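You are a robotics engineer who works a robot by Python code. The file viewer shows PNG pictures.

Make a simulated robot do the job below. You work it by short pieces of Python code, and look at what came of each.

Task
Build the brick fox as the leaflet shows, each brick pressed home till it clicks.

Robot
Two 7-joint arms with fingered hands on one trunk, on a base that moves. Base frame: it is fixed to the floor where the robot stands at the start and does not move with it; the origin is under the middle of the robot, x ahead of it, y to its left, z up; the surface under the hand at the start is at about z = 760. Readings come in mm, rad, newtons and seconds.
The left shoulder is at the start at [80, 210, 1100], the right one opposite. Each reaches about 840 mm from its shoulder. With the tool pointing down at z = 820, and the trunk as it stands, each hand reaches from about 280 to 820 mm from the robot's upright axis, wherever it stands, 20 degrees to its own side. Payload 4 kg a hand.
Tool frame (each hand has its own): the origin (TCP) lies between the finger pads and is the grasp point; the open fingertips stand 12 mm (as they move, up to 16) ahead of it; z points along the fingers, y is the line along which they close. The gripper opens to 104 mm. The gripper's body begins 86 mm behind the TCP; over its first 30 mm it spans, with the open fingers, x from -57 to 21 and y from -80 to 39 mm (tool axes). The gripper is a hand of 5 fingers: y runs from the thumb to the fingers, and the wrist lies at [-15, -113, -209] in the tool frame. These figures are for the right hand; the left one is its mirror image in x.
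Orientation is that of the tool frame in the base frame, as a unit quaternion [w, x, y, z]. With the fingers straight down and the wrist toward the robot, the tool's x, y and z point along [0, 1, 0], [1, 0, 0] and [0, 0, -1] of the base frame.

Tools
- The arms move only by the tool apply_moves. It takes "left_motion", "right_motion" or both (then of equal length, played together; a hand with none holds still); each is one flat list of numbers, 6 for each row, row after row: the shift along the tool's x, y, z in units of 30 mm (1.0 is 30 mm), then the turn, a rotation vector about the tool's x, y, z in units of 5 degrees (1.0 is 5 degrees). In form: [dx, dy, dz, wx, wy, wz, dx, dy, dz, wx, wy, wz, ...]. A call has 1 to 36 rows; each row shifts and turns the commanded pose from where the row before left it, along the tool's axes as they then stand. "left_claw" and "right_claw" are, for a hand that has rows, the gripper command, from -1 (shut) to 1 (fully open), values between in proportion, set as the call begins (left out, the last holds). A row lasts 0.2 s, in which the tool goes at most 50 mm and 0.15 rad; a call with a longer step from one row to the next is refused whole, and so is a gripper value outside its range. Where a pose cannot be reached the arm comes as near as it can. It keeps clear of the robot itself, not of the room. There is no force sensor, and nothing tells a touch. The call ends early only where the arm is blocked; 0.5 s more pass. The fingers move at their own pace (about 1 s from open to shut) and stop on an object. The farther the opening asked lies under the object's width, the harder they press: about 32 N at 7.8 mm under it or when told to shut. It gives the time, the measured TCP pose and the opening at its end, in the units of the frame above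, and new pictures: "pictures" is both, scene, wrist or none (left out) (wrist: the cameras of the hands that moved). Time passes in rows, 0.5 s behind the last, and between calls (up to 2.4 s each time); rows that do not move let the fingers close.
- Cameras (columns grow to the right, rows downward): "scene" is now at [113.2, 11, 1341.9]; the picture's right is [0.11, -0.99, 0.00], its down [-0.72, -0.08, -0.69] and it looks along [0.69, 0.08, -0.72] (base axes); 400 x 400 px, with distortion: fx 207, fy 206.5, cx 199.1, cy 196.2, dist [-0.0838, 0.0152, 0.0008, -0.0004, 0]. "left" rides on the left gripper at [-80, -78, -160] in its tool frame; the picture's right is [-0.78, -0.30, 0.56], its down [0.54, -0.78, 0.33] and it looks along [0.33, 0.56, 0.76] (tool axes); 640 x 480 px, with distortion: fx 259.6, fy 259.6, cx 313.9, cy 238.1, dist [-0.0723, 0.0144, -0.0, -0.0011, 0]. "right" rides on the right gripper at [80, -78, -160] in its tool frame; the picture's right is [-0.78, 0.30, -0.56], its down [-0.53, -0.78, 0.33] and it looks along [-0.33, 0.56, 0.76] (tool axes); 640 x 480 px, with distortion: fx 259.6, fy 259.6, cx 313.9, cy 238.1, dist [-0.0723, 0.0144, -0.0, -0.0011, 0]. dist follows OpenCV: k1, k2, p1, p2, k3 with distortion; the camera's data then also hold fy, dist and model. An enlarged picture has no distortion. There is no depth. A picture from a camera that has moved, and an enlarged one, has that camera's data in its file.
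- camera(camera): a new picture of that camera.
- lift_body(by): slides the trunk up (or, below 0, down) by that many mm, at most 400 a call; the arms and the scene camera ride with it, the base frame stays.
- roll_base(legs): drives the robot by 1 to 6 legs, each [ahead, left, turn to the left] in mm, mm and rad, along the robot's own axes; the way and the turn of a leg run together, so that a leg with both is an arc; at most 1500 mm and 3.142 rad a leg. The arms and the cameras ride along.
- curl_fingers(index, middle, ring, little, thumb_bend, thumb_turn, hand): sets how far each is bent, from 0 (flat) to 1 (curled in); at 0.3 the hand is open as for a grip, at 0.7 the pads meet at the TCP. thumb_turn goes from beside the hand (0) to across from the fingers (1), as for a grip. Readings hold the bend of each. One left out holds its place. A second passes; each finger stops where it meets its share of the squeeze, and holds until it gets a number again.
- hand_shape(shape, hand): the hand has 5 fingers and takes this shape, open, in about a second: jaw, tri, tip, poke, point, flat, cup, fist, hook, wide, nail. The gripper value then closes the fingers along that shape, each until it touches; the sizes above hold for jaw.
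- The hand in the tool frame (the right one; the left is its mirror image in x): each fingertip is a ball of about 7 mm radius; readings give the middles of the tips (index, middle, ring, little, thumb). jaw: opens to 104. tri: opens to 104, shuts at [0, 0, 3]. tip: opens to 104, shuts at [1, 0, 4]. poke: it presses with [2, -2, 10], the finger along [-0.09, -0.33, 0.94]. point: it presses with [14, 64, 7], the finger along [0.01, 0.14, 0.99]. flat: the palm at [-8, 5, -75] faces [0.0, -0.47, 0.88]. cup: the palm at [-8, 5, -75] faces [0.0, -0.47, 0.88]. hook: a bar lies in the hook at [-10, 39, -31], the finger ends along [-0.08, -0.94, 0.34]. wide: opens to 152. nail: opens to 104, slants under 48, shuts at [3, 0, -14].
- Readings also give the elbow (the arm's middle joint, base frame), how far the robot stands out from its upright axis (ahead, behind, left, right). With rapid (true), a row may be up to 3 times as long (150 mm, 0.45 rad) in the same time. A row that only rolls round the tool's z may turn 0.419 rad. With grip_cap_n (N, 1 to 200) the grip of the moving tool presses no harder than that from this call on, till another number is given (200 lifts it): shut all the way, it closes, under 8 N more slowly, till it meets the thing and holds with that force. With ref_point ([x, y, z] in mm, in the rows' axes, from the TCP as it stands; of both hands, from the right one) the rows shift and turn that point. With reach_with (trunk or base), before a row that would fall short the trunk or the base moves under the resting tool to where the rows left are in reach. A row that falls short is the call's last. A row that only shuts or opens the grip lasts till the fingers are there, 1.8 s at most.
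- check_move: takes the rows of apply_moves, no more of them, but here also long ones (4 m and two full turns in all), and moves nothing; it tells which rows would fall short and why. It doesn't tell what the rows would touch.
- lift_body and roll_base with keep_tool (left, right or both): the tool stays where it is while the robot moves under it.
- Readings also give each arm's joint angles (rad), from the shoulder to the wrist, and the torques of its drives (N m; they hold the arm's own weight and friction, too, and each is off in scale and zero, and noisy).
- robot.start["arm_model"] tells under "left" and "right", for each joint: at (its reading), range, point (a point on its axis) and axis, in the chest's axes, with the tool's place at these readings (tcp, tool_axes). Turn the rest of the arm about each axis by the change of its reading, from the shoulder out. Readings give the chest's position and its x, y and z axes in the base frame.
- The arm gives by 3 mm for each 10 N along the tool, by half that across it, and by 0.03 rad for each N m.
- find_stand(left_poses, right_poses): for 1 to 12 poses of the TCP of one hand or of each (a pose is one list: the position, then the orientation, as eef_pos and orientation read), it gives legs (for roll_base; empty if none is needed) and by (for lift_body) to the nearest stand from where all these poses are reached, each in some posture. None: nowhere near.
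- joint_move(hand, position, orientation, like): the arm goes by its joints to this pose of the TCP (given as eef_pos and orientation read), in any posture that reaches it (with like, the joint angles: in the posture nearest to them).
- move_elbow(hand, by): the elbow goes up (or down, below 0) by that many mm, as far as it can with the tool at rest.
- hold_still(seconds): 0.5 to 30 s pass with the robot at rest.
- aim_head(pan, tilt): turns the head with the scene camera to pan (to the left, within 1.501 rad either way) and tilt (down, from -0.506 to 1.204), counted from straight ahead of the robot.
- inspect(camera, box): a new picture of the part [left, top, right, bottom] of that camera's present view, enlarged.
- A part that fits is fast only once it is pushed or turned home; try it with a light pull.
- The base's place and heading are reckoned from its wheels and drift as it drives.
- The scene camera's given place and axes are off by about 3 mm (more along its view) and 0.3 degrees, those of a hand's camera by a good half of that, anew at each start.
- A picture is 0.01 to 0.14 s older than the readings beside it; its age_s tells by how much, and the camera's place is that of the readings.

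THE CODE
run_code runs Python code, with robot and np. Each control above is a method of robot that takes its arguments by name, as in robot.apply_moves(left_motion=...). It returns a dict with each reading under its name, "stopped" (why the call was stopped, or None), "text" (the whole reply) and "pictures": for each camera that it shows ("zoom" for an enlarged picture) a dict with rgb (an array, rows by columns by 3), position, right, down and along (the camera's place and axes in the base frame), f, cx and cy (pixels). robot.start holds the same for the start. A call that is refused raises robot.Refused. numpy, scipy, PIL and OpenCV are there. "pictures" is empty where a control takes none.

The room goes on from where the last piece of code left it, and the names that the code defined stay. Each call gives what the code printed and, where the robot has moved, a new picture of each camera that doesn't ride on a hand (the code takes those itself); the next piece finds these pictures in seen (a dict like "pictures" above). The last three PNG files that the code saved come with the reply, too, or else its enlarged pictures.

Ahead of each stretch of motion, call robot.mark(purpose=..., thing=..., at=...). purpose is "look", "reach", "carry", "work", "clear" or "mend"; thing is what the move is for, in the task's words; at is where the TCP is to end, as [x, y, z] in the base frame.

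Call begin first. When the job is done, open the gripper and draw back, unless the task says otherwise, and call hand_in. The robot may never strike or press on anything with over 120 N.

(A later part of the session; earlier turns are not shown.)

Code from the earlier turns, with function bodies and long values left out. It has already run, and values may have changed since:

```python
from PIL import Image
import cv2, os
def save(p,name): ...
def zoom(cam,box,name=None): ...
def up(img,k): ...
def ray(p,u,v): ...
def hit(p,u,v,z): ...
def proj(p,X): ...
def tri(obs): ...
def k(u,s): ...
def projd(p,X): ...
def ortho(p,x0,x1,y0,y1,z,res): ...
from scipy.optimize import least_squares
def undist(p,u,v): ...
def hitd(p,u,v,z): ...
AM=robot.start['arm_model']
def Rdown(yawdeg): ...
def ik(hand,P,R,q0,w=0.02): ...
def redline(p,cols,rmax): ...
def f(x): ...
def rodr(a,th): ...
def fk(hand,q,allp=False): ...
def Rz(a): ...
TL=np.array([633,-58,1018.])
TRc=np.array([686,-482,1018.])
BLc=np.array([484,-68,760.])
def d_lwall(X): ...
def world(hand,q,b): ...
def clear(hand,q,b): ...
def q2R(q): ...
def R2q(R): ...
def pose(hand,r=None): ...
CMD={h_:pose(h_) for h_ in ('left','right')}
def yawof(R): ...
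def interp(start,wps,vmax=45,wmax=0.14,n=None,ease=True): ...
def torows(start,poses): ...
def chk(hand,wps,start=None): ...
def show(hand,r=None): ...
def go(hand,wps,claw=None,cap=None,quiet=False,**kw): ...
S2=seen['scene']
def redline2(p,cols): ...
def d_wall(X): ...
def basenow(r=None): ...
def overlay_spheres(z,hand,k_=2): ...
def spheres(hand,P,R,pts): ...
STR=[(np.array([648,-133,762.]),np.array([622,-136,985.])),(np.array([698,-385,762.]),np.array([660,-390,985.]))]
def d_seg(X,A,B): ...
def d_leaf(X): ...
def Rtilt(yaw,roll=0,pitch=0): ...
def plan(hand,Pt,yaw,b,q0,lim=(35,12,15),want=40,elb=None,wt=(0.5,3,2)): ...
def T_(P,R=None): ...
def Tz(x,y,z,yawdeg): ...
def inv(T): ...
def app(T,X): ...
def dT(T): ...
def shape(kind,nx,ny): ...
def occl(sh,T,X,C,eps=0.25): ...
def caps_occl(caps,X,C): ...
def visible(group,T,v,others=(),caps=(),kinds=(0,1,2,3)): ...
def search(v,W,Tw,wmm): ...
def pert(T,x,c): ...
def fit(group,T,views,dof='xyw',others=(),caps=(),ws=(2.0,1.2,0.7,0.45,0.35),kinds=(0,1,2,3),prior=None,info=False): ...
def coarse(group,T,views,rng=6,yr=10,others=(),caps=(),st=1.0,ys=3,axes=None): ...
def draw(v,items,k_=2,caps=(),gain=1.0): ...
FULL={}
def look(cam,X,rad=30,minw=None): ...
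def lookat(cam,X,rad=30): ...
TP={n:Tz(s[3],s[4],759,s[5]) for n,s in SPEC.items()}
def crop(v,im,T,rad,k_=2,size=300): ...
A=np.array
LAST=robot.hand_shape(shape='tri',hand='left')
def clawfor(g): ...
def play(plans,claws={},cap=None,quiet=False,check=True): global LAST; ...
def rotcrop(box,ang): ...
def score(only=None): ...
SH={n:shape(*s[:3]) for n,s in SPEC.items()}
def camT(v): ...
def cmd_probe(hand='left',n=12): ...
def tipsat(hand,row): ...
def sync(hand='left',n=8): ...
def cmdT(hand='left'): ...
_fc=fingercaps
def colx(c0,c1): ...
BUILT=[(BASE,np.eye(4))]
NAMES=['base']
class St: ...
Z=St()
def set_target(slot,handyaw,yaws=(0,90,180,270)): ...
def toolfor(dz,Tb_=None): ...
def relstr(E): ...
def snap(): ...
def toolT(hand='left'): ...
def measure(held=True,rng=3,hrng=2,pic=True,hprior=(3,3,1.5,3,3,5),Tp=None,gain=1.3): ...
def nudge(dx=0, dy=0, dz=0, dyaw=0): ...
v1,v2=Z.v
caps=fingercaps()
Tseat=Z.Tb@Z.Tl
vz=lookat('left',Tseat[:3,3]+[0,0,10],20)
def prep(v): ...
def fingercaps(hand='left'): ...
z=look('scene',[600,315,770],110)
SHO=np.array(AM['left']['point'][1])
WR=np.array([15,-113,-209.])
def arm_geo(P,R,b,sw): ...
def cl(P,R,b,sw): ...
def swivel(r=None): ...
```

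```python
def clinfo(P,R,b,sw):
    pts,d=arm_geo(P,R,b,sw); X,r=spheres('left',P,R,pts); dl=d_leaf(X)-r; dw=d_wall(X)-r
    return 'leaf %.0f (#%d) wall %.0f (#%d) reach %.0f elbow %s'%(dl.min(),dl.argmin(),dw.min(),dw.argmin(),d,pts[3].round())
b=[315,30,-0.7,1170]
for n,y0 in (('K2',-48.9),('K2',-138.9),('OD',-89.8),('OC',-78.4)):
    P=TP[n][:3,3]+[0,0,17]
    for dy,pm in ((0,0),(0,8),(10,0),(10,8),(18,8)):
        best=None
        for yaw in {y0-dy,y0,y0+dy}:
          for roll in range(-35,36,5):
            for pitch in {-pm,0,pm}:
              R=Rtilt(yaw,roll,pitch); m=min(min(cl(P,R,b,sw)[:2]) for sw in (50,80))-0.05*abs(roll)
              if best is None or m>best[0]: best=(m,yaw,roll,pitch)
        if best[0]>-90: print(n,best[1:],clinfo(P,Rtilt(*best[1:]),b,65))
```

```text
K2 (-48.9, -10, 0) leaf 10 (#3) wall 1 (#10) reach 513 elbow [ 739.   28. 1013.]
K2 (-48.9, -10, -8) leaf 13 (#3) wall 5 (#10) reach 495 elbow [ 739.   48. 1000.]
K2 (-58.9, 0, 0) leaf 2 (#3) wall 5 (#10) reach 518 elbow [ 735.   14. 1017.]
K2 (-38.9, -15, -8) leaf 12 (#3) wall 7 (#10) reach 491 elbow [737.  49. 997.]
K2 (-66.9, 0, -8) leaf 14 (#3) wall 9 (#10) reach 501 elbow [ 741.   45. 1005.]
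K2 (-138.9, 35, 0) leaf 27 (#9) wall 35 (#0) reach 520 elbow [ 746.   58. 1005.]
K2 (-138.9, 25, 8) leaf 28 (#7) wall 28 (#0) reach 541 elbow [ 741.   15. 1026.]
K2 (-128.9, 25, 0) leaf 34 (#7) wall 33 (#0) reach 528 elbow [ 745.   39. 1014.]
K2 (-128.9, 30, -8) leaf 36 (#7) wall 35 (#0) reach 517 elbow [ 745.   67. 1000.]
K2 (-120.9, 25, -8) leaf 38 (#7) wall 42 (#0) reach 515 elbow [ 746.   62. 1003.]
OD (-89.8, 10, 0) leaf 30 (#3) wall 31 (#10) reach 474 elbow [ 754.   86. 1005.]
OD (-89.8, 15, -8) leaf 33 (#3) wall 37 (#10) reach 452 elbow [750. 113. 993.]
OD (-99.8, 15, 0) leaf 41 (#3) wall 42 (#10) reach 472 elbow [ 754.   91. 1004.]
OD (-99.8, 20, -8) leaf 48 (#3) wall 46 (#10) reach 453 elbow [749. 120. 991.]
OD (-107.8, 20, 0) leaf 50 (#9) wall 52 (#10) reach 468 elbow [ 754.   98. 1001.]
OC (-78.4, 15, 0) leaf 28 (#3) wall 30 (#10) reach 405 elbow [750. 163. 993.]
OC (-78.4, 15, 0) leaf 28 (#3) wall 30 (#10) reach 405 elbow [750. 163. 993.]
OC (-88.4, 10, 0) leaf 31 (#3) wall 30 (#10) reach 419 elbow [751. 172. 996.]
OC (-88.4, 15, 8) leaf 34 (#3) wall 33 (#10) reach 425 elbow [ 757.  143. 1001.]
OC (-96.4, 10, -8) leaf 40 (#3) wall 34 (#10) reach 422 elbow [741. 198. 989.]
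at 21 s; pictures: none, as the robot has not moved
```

```python
robot.mark(purpose='clear',thing='black 2x2 brick',at=[640,330,900])
play({'left':[nudge(0,0,-1.5)]},quiet=True)
play({'left':[nudge(0,0,0)]},{'left':clawfor(46)},quiet=True)
BUILT.append((SH['K1'],Z.Tl.copy())); NAMES.append('K1')
P0,R0_=CMD['left']
go('left',[(P0+[0,0,35],R0_),(A([640,335,900.]),Rdown(-50))])
r=robot.aim_head(pan=0.3,tilt=1.15); LAST=r
def localize(rng=4,yr=1,pic='a.png'):
    tT=snap(); caps=fingercaps(); top=max(Tl[2,3]+s['h'] for s,Tl in BUILT); v2=lookat('left',Z.Tb0[:3,3]+[0,0,top*0.4],95)
    T=coarse(BUILT,Z.Tb0,[v2],rng=rng,yr=yr,ys=1,caps=caps,st=0.75); T=fit(BUILT,T,[v2],'xyzuvw',caps=caps,prior=(5,5,5,0.4,0.4,2),ws=(1.0,0.8,0.6,0.45,0.35,0.3))
    Z.Tb=T; Z.Tbc=cmdT()@inv(tT)@T; print('plate',dT(T),fit.q['inl'],fit.q['n'],'| by cmd',dT(Z.Tbc))
    if pic: Image.fromarray(draw(v2,[(BUILT,T)],caps=caps,gain=1.3)).save(pic)
    return v2
localize();
```

```text
left t 24.7 P [640.1 333.8 900.6] yaw -49.9 P-cmd [ 0.1 -1.2  0.6] rot err [0.18 0.19 0.13] gap 45.3 stopped None 
   q [1.428, 1.503, -1.766, 2.005, 1.506, -0.784, -0.136] elbow [380.5, 654.5, 1152.3] chest z 1169.4
plate [602.36 318.39 759.48] yaw -99.66 tilt(zx,zy) -0.02 -0.17 0.76 1806 | by cmd [602.71 319.50 758.95] yaw -100.06 tilt(zx,zy) -0.49 -0.21
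at 26 s; pictures: scene, a.png
```

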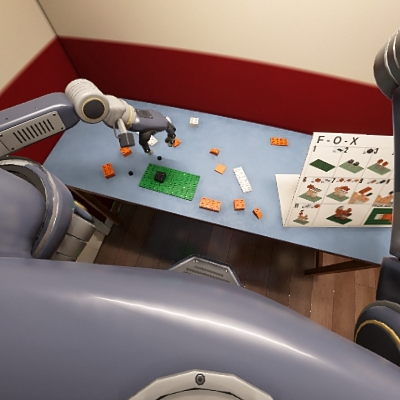

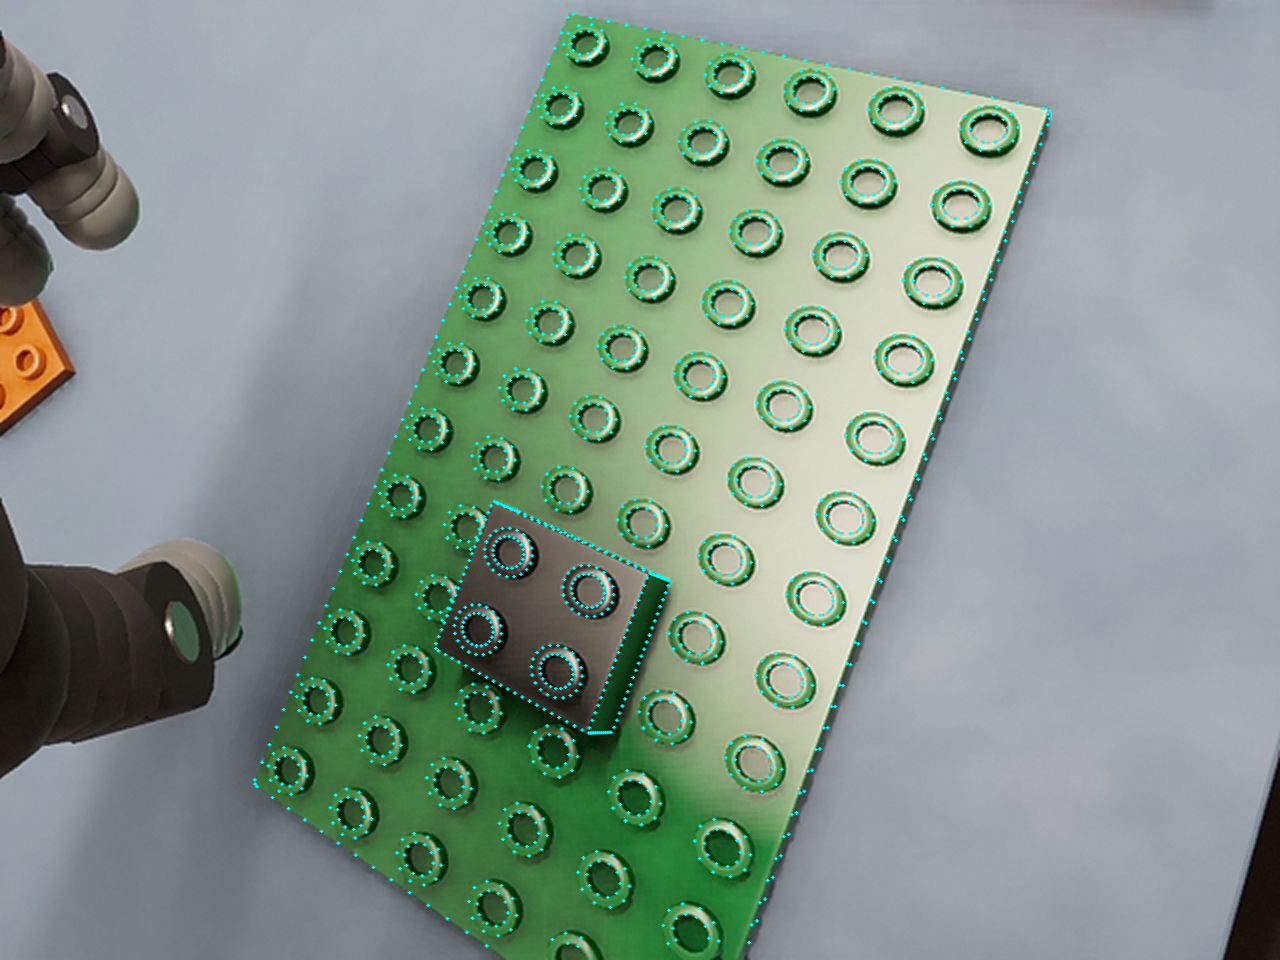

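```python
S3=seen['scene']; b0=basenow(); Q=Rz(-b0[2]); o=np.array([b0[0],b0[1],0])
print('cam rel',(Q@(S3['position']-o)).round(), 'before',(Q@(S2['position']-o)).round())
for u,v_ in [(100,264),(200,277),(300,320),(380,370)]:
    print([(Q@(hitd(S3,u,v_,z)-o)).round().tolist() for z in (1200,1100,760)])
for u,v_ in [(200,399),(160,399),(240,399)]:
    print('old bottom row',[(Q@(hitd(S2,u,v_,z)-o)).round().tolist() for z in (1200,760,250)])
print('swivel',swivel())
Pk=TP['K2'][:3,3]+[0,0,17]
t=robot.find_stand(left_poses=[list(map(float,Pk))+R2q(Rtilt(-132,28,0))]); print(t['text'])
t=robot.find_stand(left_poses=[list(map(float,Pk))+R2q(Rtilt(-132,28,0)),[597,286,783]+R2q(Rtilt(-100,28,0)),[608,349,802]+R2q(Rtilt(-100,10,0))]); print(t['text'])
# own IK: which swivels are within joint limits
lo,hi=np.array(AM['left']['range']).T
def ik_sw(P,R,b,sw,q0):
    pts,d=arm_geo(P,R,b,sw)
    if pts is None: return None,99
    def f(q):
        p,r,pp=world('left',q,b); return np.r_[(p-P)/50,3*(r-R).ravel(),(pp[3]-pts[3])/150]
    s=least_squares(f,np.clip(q0,lo+0.05,hi-0.05),bounds=(lo+0.03,hi-0.03),max_nfev=40); return s.x,np.linalg.norm(s.fun)
qn=np.array(LAST['left_joint angles'])
for b in ([315,0,-0.45,1170],[310,20,-0.55,1170]):
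    print(b)
    for nm,P,R in (('K2',Pk,Rtilt(-135,30,0)),('OD',TP['OD'][:3,3]+[0,0,17],Rtilt(-90,10,0)),('place-100',A([597,286,783.]),Rtilt(-103,30,0)),('placeR-100',A([608,349,802.]),Rtilt(-100,10,0)),('placeR-10',A([608,349,802.]),Rtilt(-10,10,0))):
        res=[ik_sw(P,R,b,sw,qn) for sw in (0,30,60,90)]
        print('  ',nm,[round(e,2) for _,e in res],None if res[2][0] is None else res[2][0].round(2), clinfo(P,R,b,45) if res[2][0] is not None else '')
```

```text
cam rel [  87.   19. 1388.] before [ 111.   12. 1412.]
[[79.0, 108.0, 1200.0], [74.0, 156.0, 1100.0], [59.0, 317.0, 760.0]]
[[95.0, 20.0, 1200.0], [100.0, 21.0, 1100.0], [114.0, 24.0, 760.0]]
[[86.0, -68.0, 1200.0], [85.0, -114.0, 1100.0], [82.0, -270.0, 760.0]]
[[67.0, -135.0, 1200.0], [56.0, -217.0, 1100.0], [19.0, -495.0, 760.0]]
old bottom row [[100.0, 9.0, 1200.0], [77.0, 5.0, 760.0], [51.0, -1.0, 250.0]]
old bottom row [[96.0, 40.0, 1200.0], [66.0, 98.0, 760.0], [31.0, 165.0, 250.0]]
old bottom row [[103.0, -21.0, 1200.0], [86.0, -89.0, 760.0], [68.0, -167.0, 250.0]]
swivel 92
legs: [[225.0, -225.0, 0.0]]
by: -100.0
legs: [[225.0, -225.0, 0.0]]
by: -100.0
[315, 0, -0.45, 1170]
   K2 [np.float64(0.0), np.float64(0.0), np.float64(0.0), np.float64(0.0)] [-0.1   1.04 -1.19  0.67  1.58 -0.76 -1.68] leaf 29 (#14) wall 32 (#0) reach 554 elbow [682.  31. 990.]
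   OD [np.float64(0.0), np.float64(0.0), np.float64(0.0), np.float64(0.0)] [ 0.08  0.98 -1.3   1.03  0.93 -0.81 -0.27] leaf 30 (#3) wall 31 (#10) reach 503 elbow [684.  76. 969.]
   place-100 [np.float64(3.68), np.float64(3.57), np.float64(3.31), np.float64(2.92)] [ 1.84  1.63 -2.54  1.61  2.67 -0.93 -2.69] leaf 231 (#20) wall 328 (#10) reach 335 elbow [309. 221. 929.]
   placeR-100 [np.float64(3.03), np.float64(2.82), np.float64(2.48), np.float64(2.04)] [ 1.84  1.66 -2.54  1.38  2.67 -1.21 -2.53] leaf 231 (#20) wall 305 (#10) reach 373 elbow [359. 308. 940.]
   placeR-10 [np.float64(3.92), np.float64(3.87), np.float64(3.65), np.float64(3.23)] [ 1.84  1.66 -2.54  2.27  0.31 -1.01  1.29] leaf 231 (#20) wall 298 (#9) reach 252 elbow [280. 146. 941.]
[310, 20, -0.55, 1170]
   K2 [np.float64(0.0), np.float64(0.0), np.float64(0.0), np.float64(0.0)] [-0.01  1.03 -1.2   0.7   1.56 -0.75 -1.64] leaf 31 (#9) wall 32 (#0) reach 551 elbow [690.  35. 988.]
   OD [np.float64(0.0), np.float64(0.0), np.float64(0.0), np.float64(0.0)] [ 0.17  0.98 -1.31  1.05  0.91 -0.82 -0.24] leaf 30 (#3) wall 31 (#10) reach 500 elbow [692.  78. 967.]
   place-100 [np.float64(4.0), np.float64(3.95), np.float64(3.74), np.float64(3.4)] [ 1.84  1.68 -2.54  1.7   2.58 -0.83 -2.49] leaf 229 (#20) wall 328 (#10) reach 331 elbow [314. 214. 929.]
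   placeR-100 [np.float64(3.29), np.float64(3.16), np.float64(2.9), np.float64(2.54)] [ 1.84  1.65 -2.54  1.36  2.63 -1.24 -2.43] leaf 229 (#20) wall 305 (#10) reach 367 elbow [362. 304. 939.]
   placeR-10 [np.float64(4.05), np.float64(4.07), np.float64(3.93), np.float64(3.58)] [ 1.84  1.63 -2.54  2.31  0.34 -1.19  1.36] leaf 229 (#20) wall 298 (#9) reach 249 elbow [290. 136. 942.]
at 26 s; pictures: scene
```

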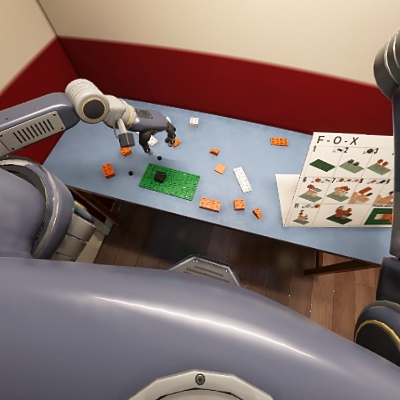

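```python
def leg_to(x,y,h):
    x0,y0,h0=LAST['robot x, y, heading']; d=(Rz(-h0)@[x-x0,y-y0,0])[:2]; w=h-h0
    M=np.array([[np.sin(w)/w,-(1-np.cos(w))/w],[(1-np.cos(w))/w,np.sin(w)/w]]); a=np.linalg.solve(M,d); return [float(a[0]),float(a[1]),float(w)]
lg=leg_to(310,25,-0.65); print(lg)
robot.mark(purpose='reach',thing='orange 2x2 brick behind the leaflet',at=[797,-240,776])
LAST=robot.roll_base(legs=[lg]); print(LAST['stopped'],LAST['robot x, y, heading'],LAST['left_eef_pos'],LAST['left_elbow'],LAST['right_eef_pos'])
CMD['left']=pose('left'); CMD['right']=pose('right'); sync()
snap(); save(FULL['left'],'a.png')
def locate(n,rng=5,yr=4,dof=None,pic=None,rad=None,cam='left',caps=None):
    sh=SH[n]; rd=sh['kind']=='round'; caps=fingercaps() if caps is None else caps
    v=lookat(cam,TP[n][:3,3]+[0,0,sh['h']/2],rad or max(sh['a']+16,36))
    T=coarse(sh,TP[n],[v],rng=rng,yr=0 if rd else yr,ys=2,caps=caps,st=0.75 if rng<7 else 1.0); T=fit(sh,T,[v],dof or ('xy' if rd else 'xyw'),caps=caps,ws=(1.2,0.8,0.6,0.45,0.35,0.3))
    print(n,dT(T),'inl',fit.q['inl'],'n',fit.q['n'],'moved',(T[:3,3]-TP[n][:3,3]).round(1))
    if pic: Image.fromarray(draw(v,[(sh,T)],caps=caps,gain=1.3,k_=1.5)).save(pic)
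    locate.v=v
    return T
```

```text
[170.45311283798978, -82.90524782629177, -0.47400000000000003]
None [304.6, 23.6, -0.655] [785.3, -36.6, 900.8] [700.3, 366.8, 1150.3] [383.4, -468.2, 1066.7]
sync [-0.32 -0.24 -0.7 ] [ 0.12 -0.02  0.08]
at 28 s; pictures: scene, a.png
```

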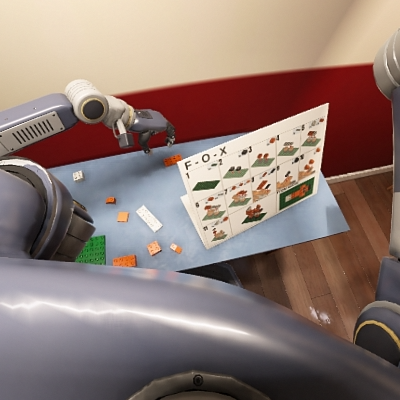

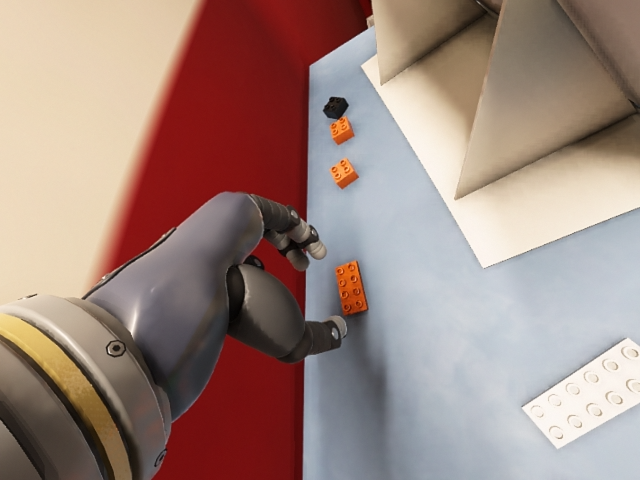

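```python
TPA={n:T.copy() for n,T in TP.items()}
for n in ('P24','WP2','OC','OD','K2'):
    TP[n][2,3]=759.5; TP[n]=locate(n,rng=9,yr=4)
im=up(FULL['left']['rgb'],2).copy()
def poly(im,p,A_,B_,col,k_=2):
    X=np.linspace(A_,B_,80); X=X[(X-p['position'])@p['along']>20]
    for u in projd(p,X)*k_:
        if np.abs(u).max()<3000: cv2.circle(im,(int(u[0]),int(u[1])),2,col,-1)
for p,nm,k_ in ((FULL['left'],'a.png',2),(seen['scene'],'b.png',3)):
    im=up(p['rgb'],k_).copy()
    for A_,B_ in STR+[(TL,TRc),(TL,BLc)]: poly(im,p,A_,B_,(0,255,0),k_)
    poly(im,p,A([916+0.14*300,300,1004.7]),A([916-0.14*600,-600,1004.7]),(0,255,255),k_); poly(im,p,A([916+0.14*300,300,760]),A([916-0.14*600,-600,760]),(0,255,255),k_)
    Image.fromarray(im).save(nm)
```

```text
P24 [821.24 -72.66 759.50] yaw 90.89 tilt(zx,zy) 0.00 0.00 inl 0.96 n 521 moved [-1.6 -4.2  0. ]
WP2 [637.77 64.76 759.50] yaw 23.40 tilt(zx,zy) 0.00 0.00 inl 0.49 n 618 moved [ 0.7 -3.8  0. ]
OC [793.95 -244.14 759.50] yaw 11.51 tilt(zx,zy) 0.00 0.00 inl 0.96 n 314 moved [-2.8 -3.6  0. ]
OD [780.24 -330.83 759.50] yaw -0.01 tilt(zx,zy) 0.00 0.00 inl 0.96 n 311 moved [-3.5 -3.4  0. ]
K2 [780.66 -392.86 759.50] yaw 41.11 tilt(zx,zy) 0.00 0.00 inl 0.86 n 306 moved [-3.7 -3.4  0. ]
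at 28 s; pictures: a.png, b.png
```

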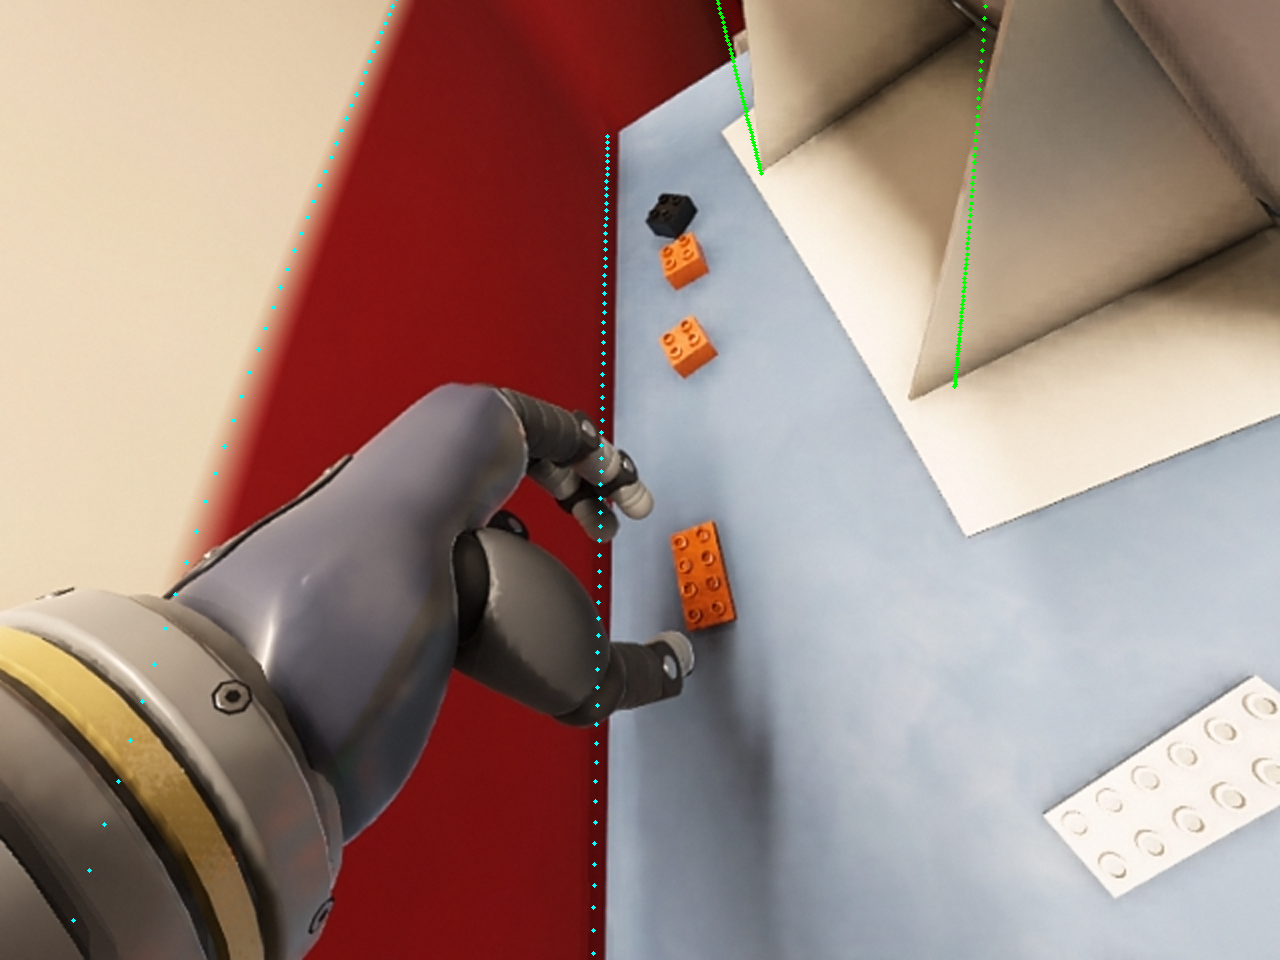

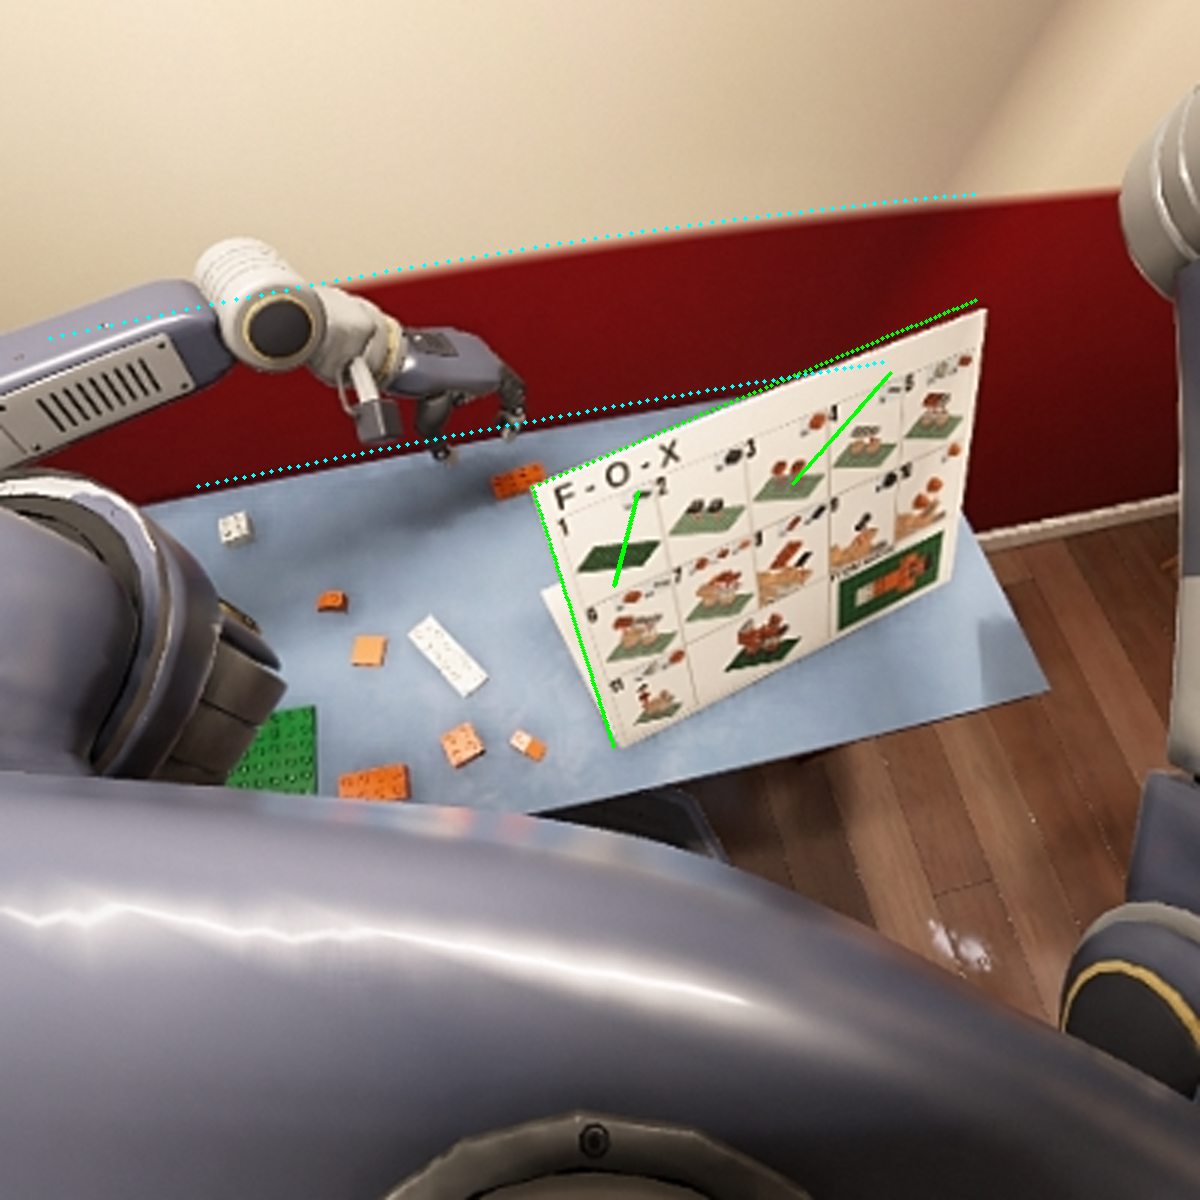

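```python
print(hitd(FULL['left'],456,199,762))
STR=[(A([668,-134,762.]),A([618,-139,985.])),(A([698,-385,762.]),A([655,-390,985.]))]
TL=TL+[0,-3,0]; TRc=TRc+[-3,-4,0]
def d_wall(X): return (912+0.14*X[:,1]-X[:,0])/1.01
def yawT(T): return np.degrees(np.arctan2(T[1,0],T[0,0]))
def near(a,b,m=90): return b+(a-b+m/2)%m-m/2
def graspose(T,yaw,roll=0,hgt=13.3,pin=(0.5,-0.8,3.5),off=(0,0),m=90,ax=0,pitch=0):
    R=Rtilt(near(yawT(T)+ax,yaw,m),roll,pitch); return (app(T,[off[0],off[1],hgt])-R@A(pin),R)
def upz(p,d): return (p[0]+[0,0,d],p[1])
def pathclear(ps,sws=(50,70,95)):
    b=basenow(); c=np.array([[cl(P,R,b,sw) for sw in sws] for P,R in ps]); print('clear leaf',c[:,:,0].min(0).round(),'wall',c[:,:,1].min(0).round(),'reach',c[:,0,2].max().round()); return c[:,:,:2].min()
def tocmd(T): return cmdT()@inv(Z.tT)@T
Z.n='OC'; g=graspose(tocmd(TP['OC']),-80,12); print(g[0],yawof(g[1]))
ps=interp(CMD['left'],[(g[0]+[-3,60,50],Rtilt(-80,10)),upz(g,26)],vmax=38)
assert pathclear(ps+[g])>18
play({'left':ps},{'left':clawfor(50)}); print('swivel',swivel())
snap(); TP['OC']=locate('OC',rng=4,dof='xyzw',pic='a.png'); save(FULL['left'],'b.png')
```

```text
[ 670.18791138 -136.38939566  762.        ]
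[ 793.77614807 -244.28644548  774.98690289] -78.4521495716154
clear leaf [11. 11. 11.] wall [25. 25. 25.] reach 419.0
Traceback (most recent call last):
  File "code46", line 15, in <module>
    assert pathclear(ps+[g])>18
           ^^^^^^^^^^^^^^^^^^^^
AssertionError
at 28 s; pictures: none, as the robot has not moved
```

```python
b=basenow()
for P,R in ps+[g]: print(P.round(),round(yawof(R)),clinfo(P,R,b,80))
for yaw,roll in ((-78.5,0),(-78.5,5),(-78.5,8),(-86,5),(-86,8),(-90,8)):
    for dz in (0,26): print(yaw,roll,dz,clinfo(g[0]+[0,0,dz],Rtilt(yaw,roll),b,80))
```

```text
[786. -53. 890.] -78 leaf 68 (#3) wall 51 (#10) reach 296 elbow [ 701.  351. 1091.]
[786. -81. 875.] -78 leaf 39 (#3) wall 48 (#10) reach 305 elbow [ 720.  328. 1085.]
[ 788. -111.  859.] -79 leaf 15 (#3) wall 44 (#10) reach 318 elbow [ 738.  299. 1078.]
[ 789. -142.  844.] -79 leaf 11 (#3) wall 41 (#10) reach 335 elbow [ 754.  267. 1071.]
[ 790. -174.  830.] -80 leaf 13 (#3) wall 37 (#10) reach 355 elbow [ 765.  234. 1065.]
[ 792. -206.  816.] -79 leaf 14 (#3) wall 32 (#10) reach 378 elbow [ 772.  199. 1060.]
[ 793. -231.  806.] -79 leaf 17 (#3) wall 28 (#10) reach 398 elbow [ 775.  171. 1056.]
[ 794. -244.  801.] -78 leaf 18 (#3) wall 25 (#10) reach 408 elbow [ 775.  156. 1054.]
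[ 794. -244.  775.] -78 leaf 28 (#3) wall 25 (#10) reach 419 elbow [ 770.  154. 1043.]
-78.5 0 0 leaf 49 (#3) wall 16 (#10) reach 440 elbow [ 770.  164. 1045.]
-78.5 0 26 leaf 36 (#3) wall 16 (#10) reach 429 elbow [ 775.  167. 1056.]
-78.5 5 0 leaf 39 (#3) wall 20 (#10) reach 430 elbow [ 770.  161. 1045.]
-78.5 5 26 leaf 28 (#3) wall 20 (#10) reach 420 elbow [ 775.  163. 1056.]
-78.5 8 0 leaf 34 (#3) wall 22 (#10) reach 425 elbow [ 770.  158. 1044.]
-78.5 8 26 leaf 23 (#3) wall 22 (#10) reach 414 elbow [ 775.  161. 1055.]
-86 5 0 leaf 39 (#3) wall 23 (#10) reach 438 elbow [ 771.  163. 1045.]
-86 5 26 leaf 37 (#3) wall 23 (#10) reach 428 elbow [ 775.  166. 1057.]
-86 8 0 leaf 31 (#3) wall 25 (#10) reach 432 elbow [ 770.  162. 1045.]
-86 8 26 leaf 33 (#3) wall 25 (#10) reach 421 elbow [ 775.  165. 1056.]
-90 8 0 leaf 33 (#3) wall 27 (#10) reach 436 elbow [ 770.  163. 1045.]
-90 8 26 leaf 38 (#3) wall 27 (#10) reach 425 elbow [ 775.  166. 1056.]
at 28 s; pictures: none, as the robot has not moved
```

```python
def graspose(T,yaw,roll=0,hgt=13.3,pin=(0.5,-0.8,3.5),off=(0,0),m=90,ax=0,pitch=0,dy=0):
    R=Rtilt(near(yawT(T)+ax,yaw,m)+dy,roll,pitch); return (app(T,[off[0],off[1],hgt])-R@A(pin),R)
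g=graspose(tocmd(TP['OC']),-80,6,dy=-5)
ps=interp(CMD['left'],[(A([800,-85,835.]),Rtilt(-85,3)),(A([798,-170,806.]),Rtilt(-86,5)),upz(g,25)],vmax=38)
assert pathclear(ps+[g])>18
play({'left':ps},{'left':clawfor(50)}); print('swivel',swivel())
snap(); TP['OC']=locate('OC',rng=4,dof='xyzw',pic='a.png'); save(FULL['left'],'b.png')
```

```text
clear leaf [33. 33. 33.] wall [22. 22. 22.] reach 433.0
left t 30.5 P [ 795.1 -243.2  800.3] yaw -83.3 P-cmd [1.1 1.  0.2] rot err [0.21 0.27 0.12] gap 48.6 stopped None 
   q [0.663, 1.223, -1.77, 1.471, 1.03, -0.721, 0.162] elbow [781.6, 161.4, 1070.9] chest z 1169.4
swivel 84
OC [792.00 -242.53 759.20] yaw 11.59 tilt(zx,zy) 0.00 0.00 inl 0.96 n 308 moved [-1.9  1.6 -0.3]
at 31 s; pictures: scene, a.png, b.png
```

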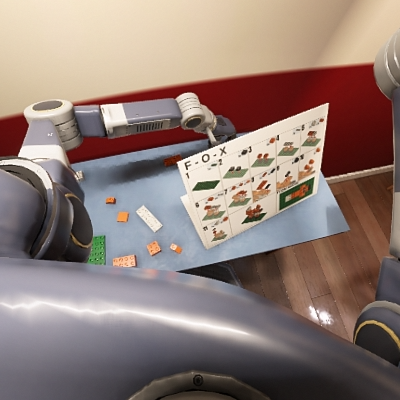

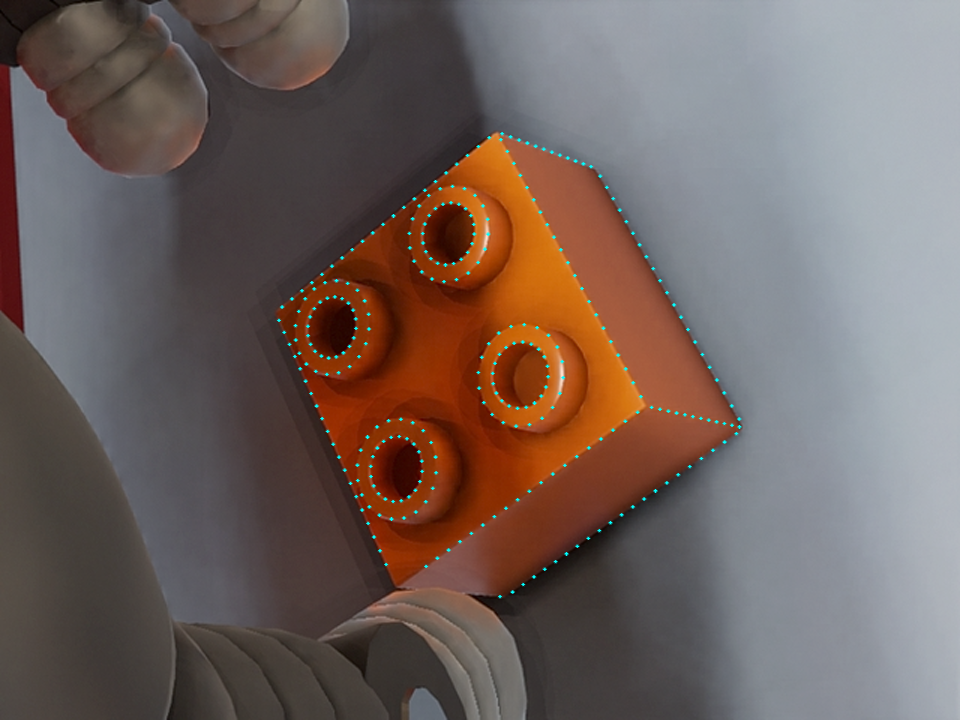

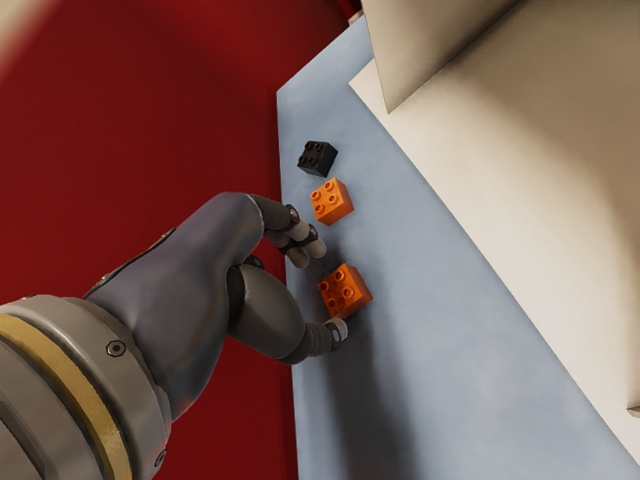

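```python
for n in ('OD','K2'): TP[n]=locate(n,rng=4)
TC={n:tocmd(TP[n]) for n in ('OC','OD','K2')}
g=graspose(TC['OC'],-80,6,dy=-4)
go('left',[upz(g,10),g],vmax=15,quiet=True)
play({'left':[g]},{'left':-1})
def inhand(n,T0,hrng=3,yr=6,pic='a.png',prior=(3,3,1.0,3,3,6)):
    tT=snap(); caps=fingercaps(); sh=SH[n]; T0=tT@inv(cmdT())@T0; rd=sh['kind']=='round'
    v=lookat('left',T0[:3,3]+[0,0,sh['h']/2],max(32,sh['a']+8))
    T=coarse(sh,T0,[v],rng=hrng,yr=0 if rd else yr,ys=1.5,caps=caps,st=0.6); T=fit(sh,T,[v],'xyzuv' if rd else 'xyzuvw',caps=caps,prior=prior,ws=(1.0,0.8,0.6,0.4,0.3,0.3))
    Z.n=n; Z.H=inv(tT)@T; print('  held',dT(T),'inl',fit.q['inl'],'in tool',Z.H[:3,3].round(2),'tips',np.array(LAST['left_fingertips'])[[0,1,4]].tolist())
    if pic: Image.fromarray(draw(v,[(sh,T)],caps=caps,gain=1.3,k_=1.5)).save(pic)
    return fit.q['inl']
assert inhand('OC',TC['OC'])>0.7
zg=g[0][2]
robot.mark(purpose='carry',thing='orange 2x2 brick out from behind the leaflet',at=[785,100,float(zg)])
gd=(A([785,100,zg+0.2]),Rtilt(-99,6))
ps=interp(CMD['left'],[(g[0]+[1,6,18],g[1]),(A([798,-150,803.]),Rtilt(-87,5)),(A([793,-30,808.]),Rtilt(-93,5)),(gd[0]+[0,-8,20],gd[1]),upz(gd,4)],vmax=42)+[gd]
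assert pathclear(ps)>18
play({'left':ps})
TP['OC']=cmdT()@Z.H
robot.mark(purpose='clear',thing='orange 2x2 brick',at=[785,100,805])
play({'left':[gd]},{'left':clawfor(50)},quiet=True)
robot.mark(purpose='reach',thing='second orange 2x2 brick behind the leaflet',at=[float(x) for x in TC['OD'][:3,3]+[0,0,16]])
g=graspose(TC['OD'],-90,8,dy=-3)
ps=interp(CMD['left'],[(gd[0]+[0,-2,30],gd[1]),(A([792,20,818.]),Rtilt(-96,5)),(A([797,-150,806.]),Rtilt(-92,5)),(A([790,-260,803.]),Rtilt(-93,8)),upz(g,25)],vmax=42)
assert pathclear(ps+[g])>18
play({'left':ps}); print('swivel',swivel())
snap(); TP['OD']=locate('OD',rng=4,dof='xyzw',pic='b.png'); save(FULL['left'],'c.png')
```

```text
OD [778.15 -328.69 759.50] yaw 0.07 tilt(zx,zy) 0.00 0.00 inl 0.98 n 314 moved [-2.1  2.1  0. ]
K2 [778.47 -390.33 759.50] yaw 41.27 tilt(zx,zy) 0.00 0.00 inl 0.94 n 310 moved [-2.2  2.5  0. ]
left t 32.7 P [ 792.  -244.6  777. ] yaw -82.8 P-cmd [-0.4 -0.5  0.6] rot err [ 0.18  0.16 -0.21] gap 25.8 stopped None 
   q [0.653, 1.187, -1.803, 1.435, 0.988, -0.679, 0.183] elbow [778.0, 159.9, 1063.5] chest z 1168.2
  held [792.30 -240.09 760.34] yaw 9.36 tilt(zx,zy) -0.23 -0.84 inl 0.96 in tool [-0.87 -3.03 17.38] tips [[-8.9, 19.2, 3.8], [8.7, 18.9, 4.2], [-0.1, -23.5, 2.7]]
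clear leaf [35. 35. 35.] wall [23. 23. 23.] reach 418.0
left t 35.5 P [784.5 101.1 777.8] yaw -99.1 P-cmd [-0.5  1.1  1.2] rot err [-0.09  0.14 -0.08] gap 19.6 stopped None 
   q [1.819, 1.283, -2.033, 1.749, 1.841, -0.845, -1.391] elbow [599.1, 413.1, 1092.7] chest z 1167.8
clear leaf [20. 20. 20.] wall [30. 30. 30.] reach 488.0
left t 40.8 P [ 777.1 -329.3  801.3] yaw -92.9 P-cmd [-1.   0.8 -0.5] rot err [ 0.2  -0.04  0.22] gap 49.1 stopped None 
   q [0.356, 1.297, -1.766, 1.197, 1.253, -0.642, -0.038] elbow [779.7, 76.5, 1089.1] chest z 1168.7
swivel 90
OD [778.22 -329.38 760.04] yaw -0.02 tilt(zx,zy) 0.00 0.00 inl 0.98 n 306 moved [ 0.1 -0.7  0.5]
at 41 s; pictures: scene, a.png, b.png, c.png
```

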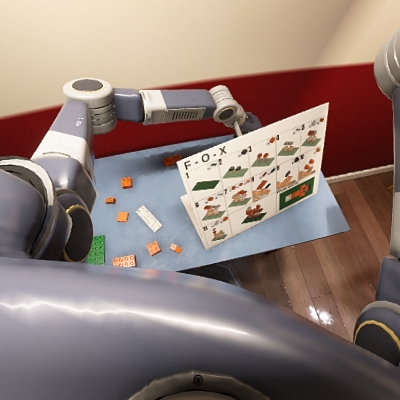

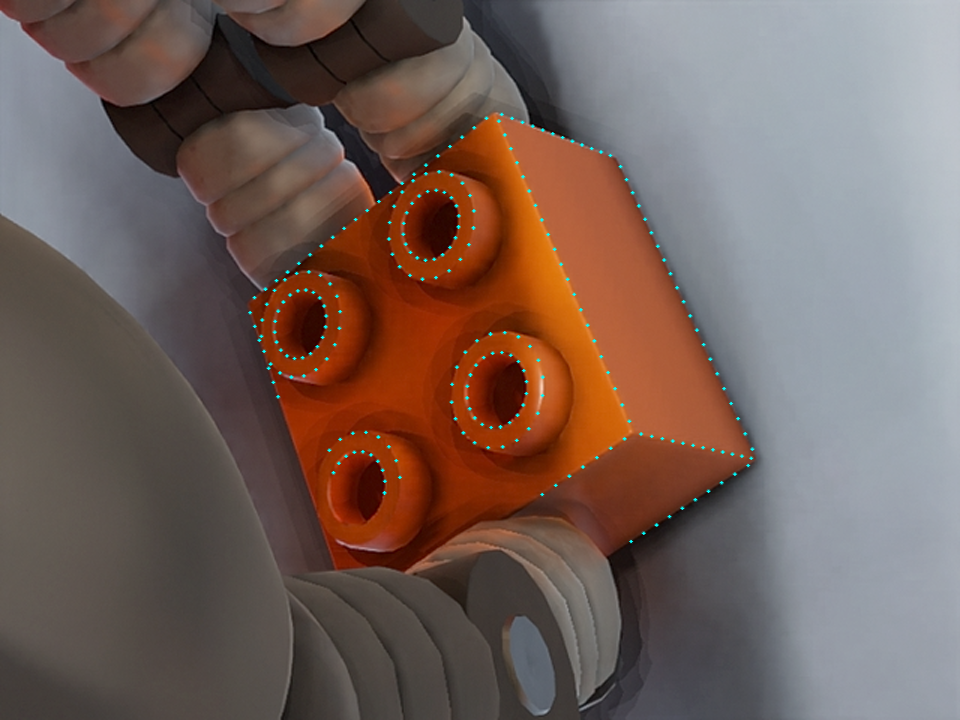

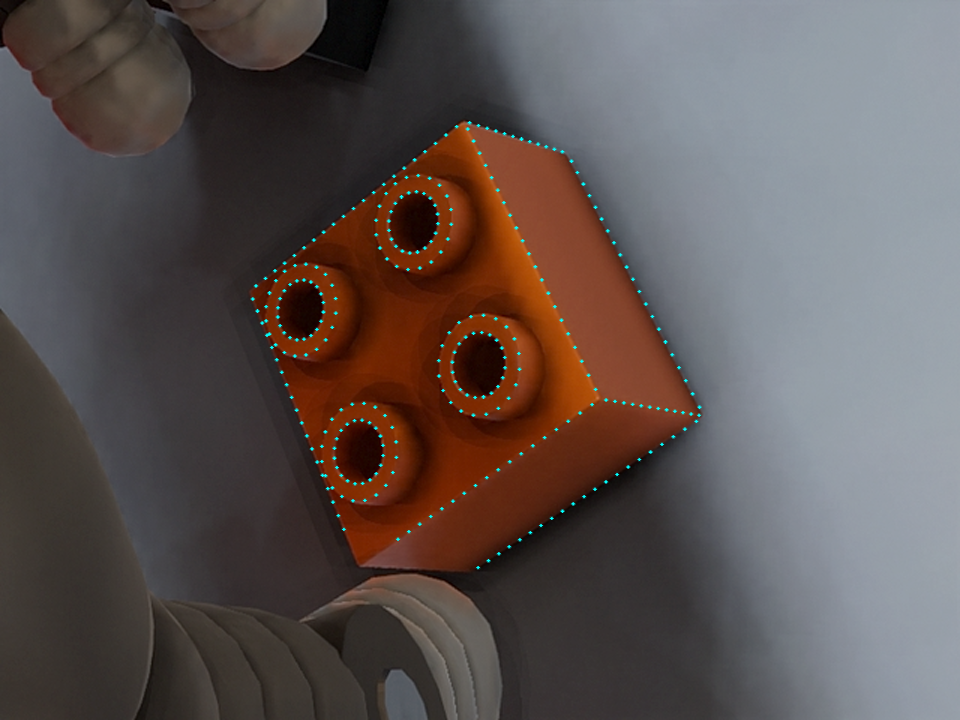

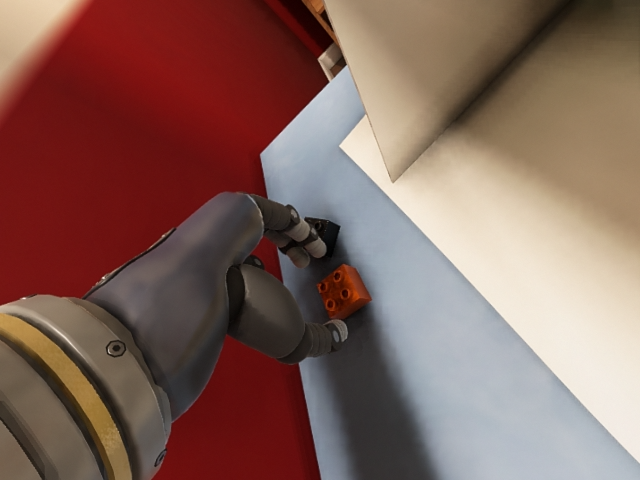

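```python
TC['OD']=tocmd(TP['OD']); g=graspose(TC['OD'],-90,8,dy=-1.5,pin=(0.3,-1.2,3.5))
play({'left':[upz(g,22),upz(g,12),upz(g,3),g]},{'left':clawfor(41)},quiet=True)
play({'left':[g]},{'left':-1})
assert inhand('OD',TC['OD'])>0.7
zg=g[0][2]
robot.mark(purpose='carry',thing='second orange 2x2 brick out from behind the leaflet',at=[768,15,float(zg)])
gd=(A([768,15,zg+0.2]),Rtilt(-99,8))
ps=interp(CMD['left'],[(g[0]+[2,8,16],g[1]),(A([793,-240,797.]),Rtilt(-93,7)),(A([796,-150,803.]),Rtilt(-94,6)),(A([782,-50,806.]),Rtilt(-97,7)),(gd[0]+[1,-6,18],gd[1]),upz(gd,4)],vmax=42)+[gd]
assert pathclear(ps)>17
play({'left':ps})
inhand('OD',cmdT()@Z.H,pic='b.png'); TP['OD']=cmdT()@Z.H
```

```text
left t 43.0 P [ 778.1 -331.5  777.7] yaw -91.8 P-cmd [-0.8 -0.9  0. ] rot err [ 0.24 -0.15 -0.02] gap 27.4 stopped None 
   q [0.339, 1.26, -1.796, 1.154, 1.225, -0.597, -0.017] elbow [776.1, 68.3, 1079.6] chest z 1169.0
  held [780.05 -328.82 758.87] yaw -1.64 tilt(zx,zy) -0.52 0.19 inl 0.94 in tool [-1.48 -1.59 17.34] tips [[-9.4, 18.6, 4.0], [9.7, 20.5, 2.7], [-0.5, -20.6, 3.0]]
clear leaf [26. 26. 26.] wall [28. 28. 28.] reach 472.0
left t 46.5 P [767.5  15.5 778.5] yaw -99.0 P-cmd [-0.5  0.5  0.6] rot err [0.17 0.05 0.05] gap 22.2 stopped None 
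   q [1.571, 1.326, -2.124, 1.864, 1.616, -0.581, -0.981] elbow [663.1, 383.4, 1106.9] chest z 1169.5
  held [768.21 15.98 759.97] yaw -0.65 tilt(zx,zy) -1.45 2.00 inl 0.96 in tool [-1.73 -1.35 17.52] tips [[-6.6, 18.6, 4.1], [10.4, 16.8, 3.0], [-2.8, -21.0, 3.7]]
at 46 s; pictures: scene, a.png, b.png
```

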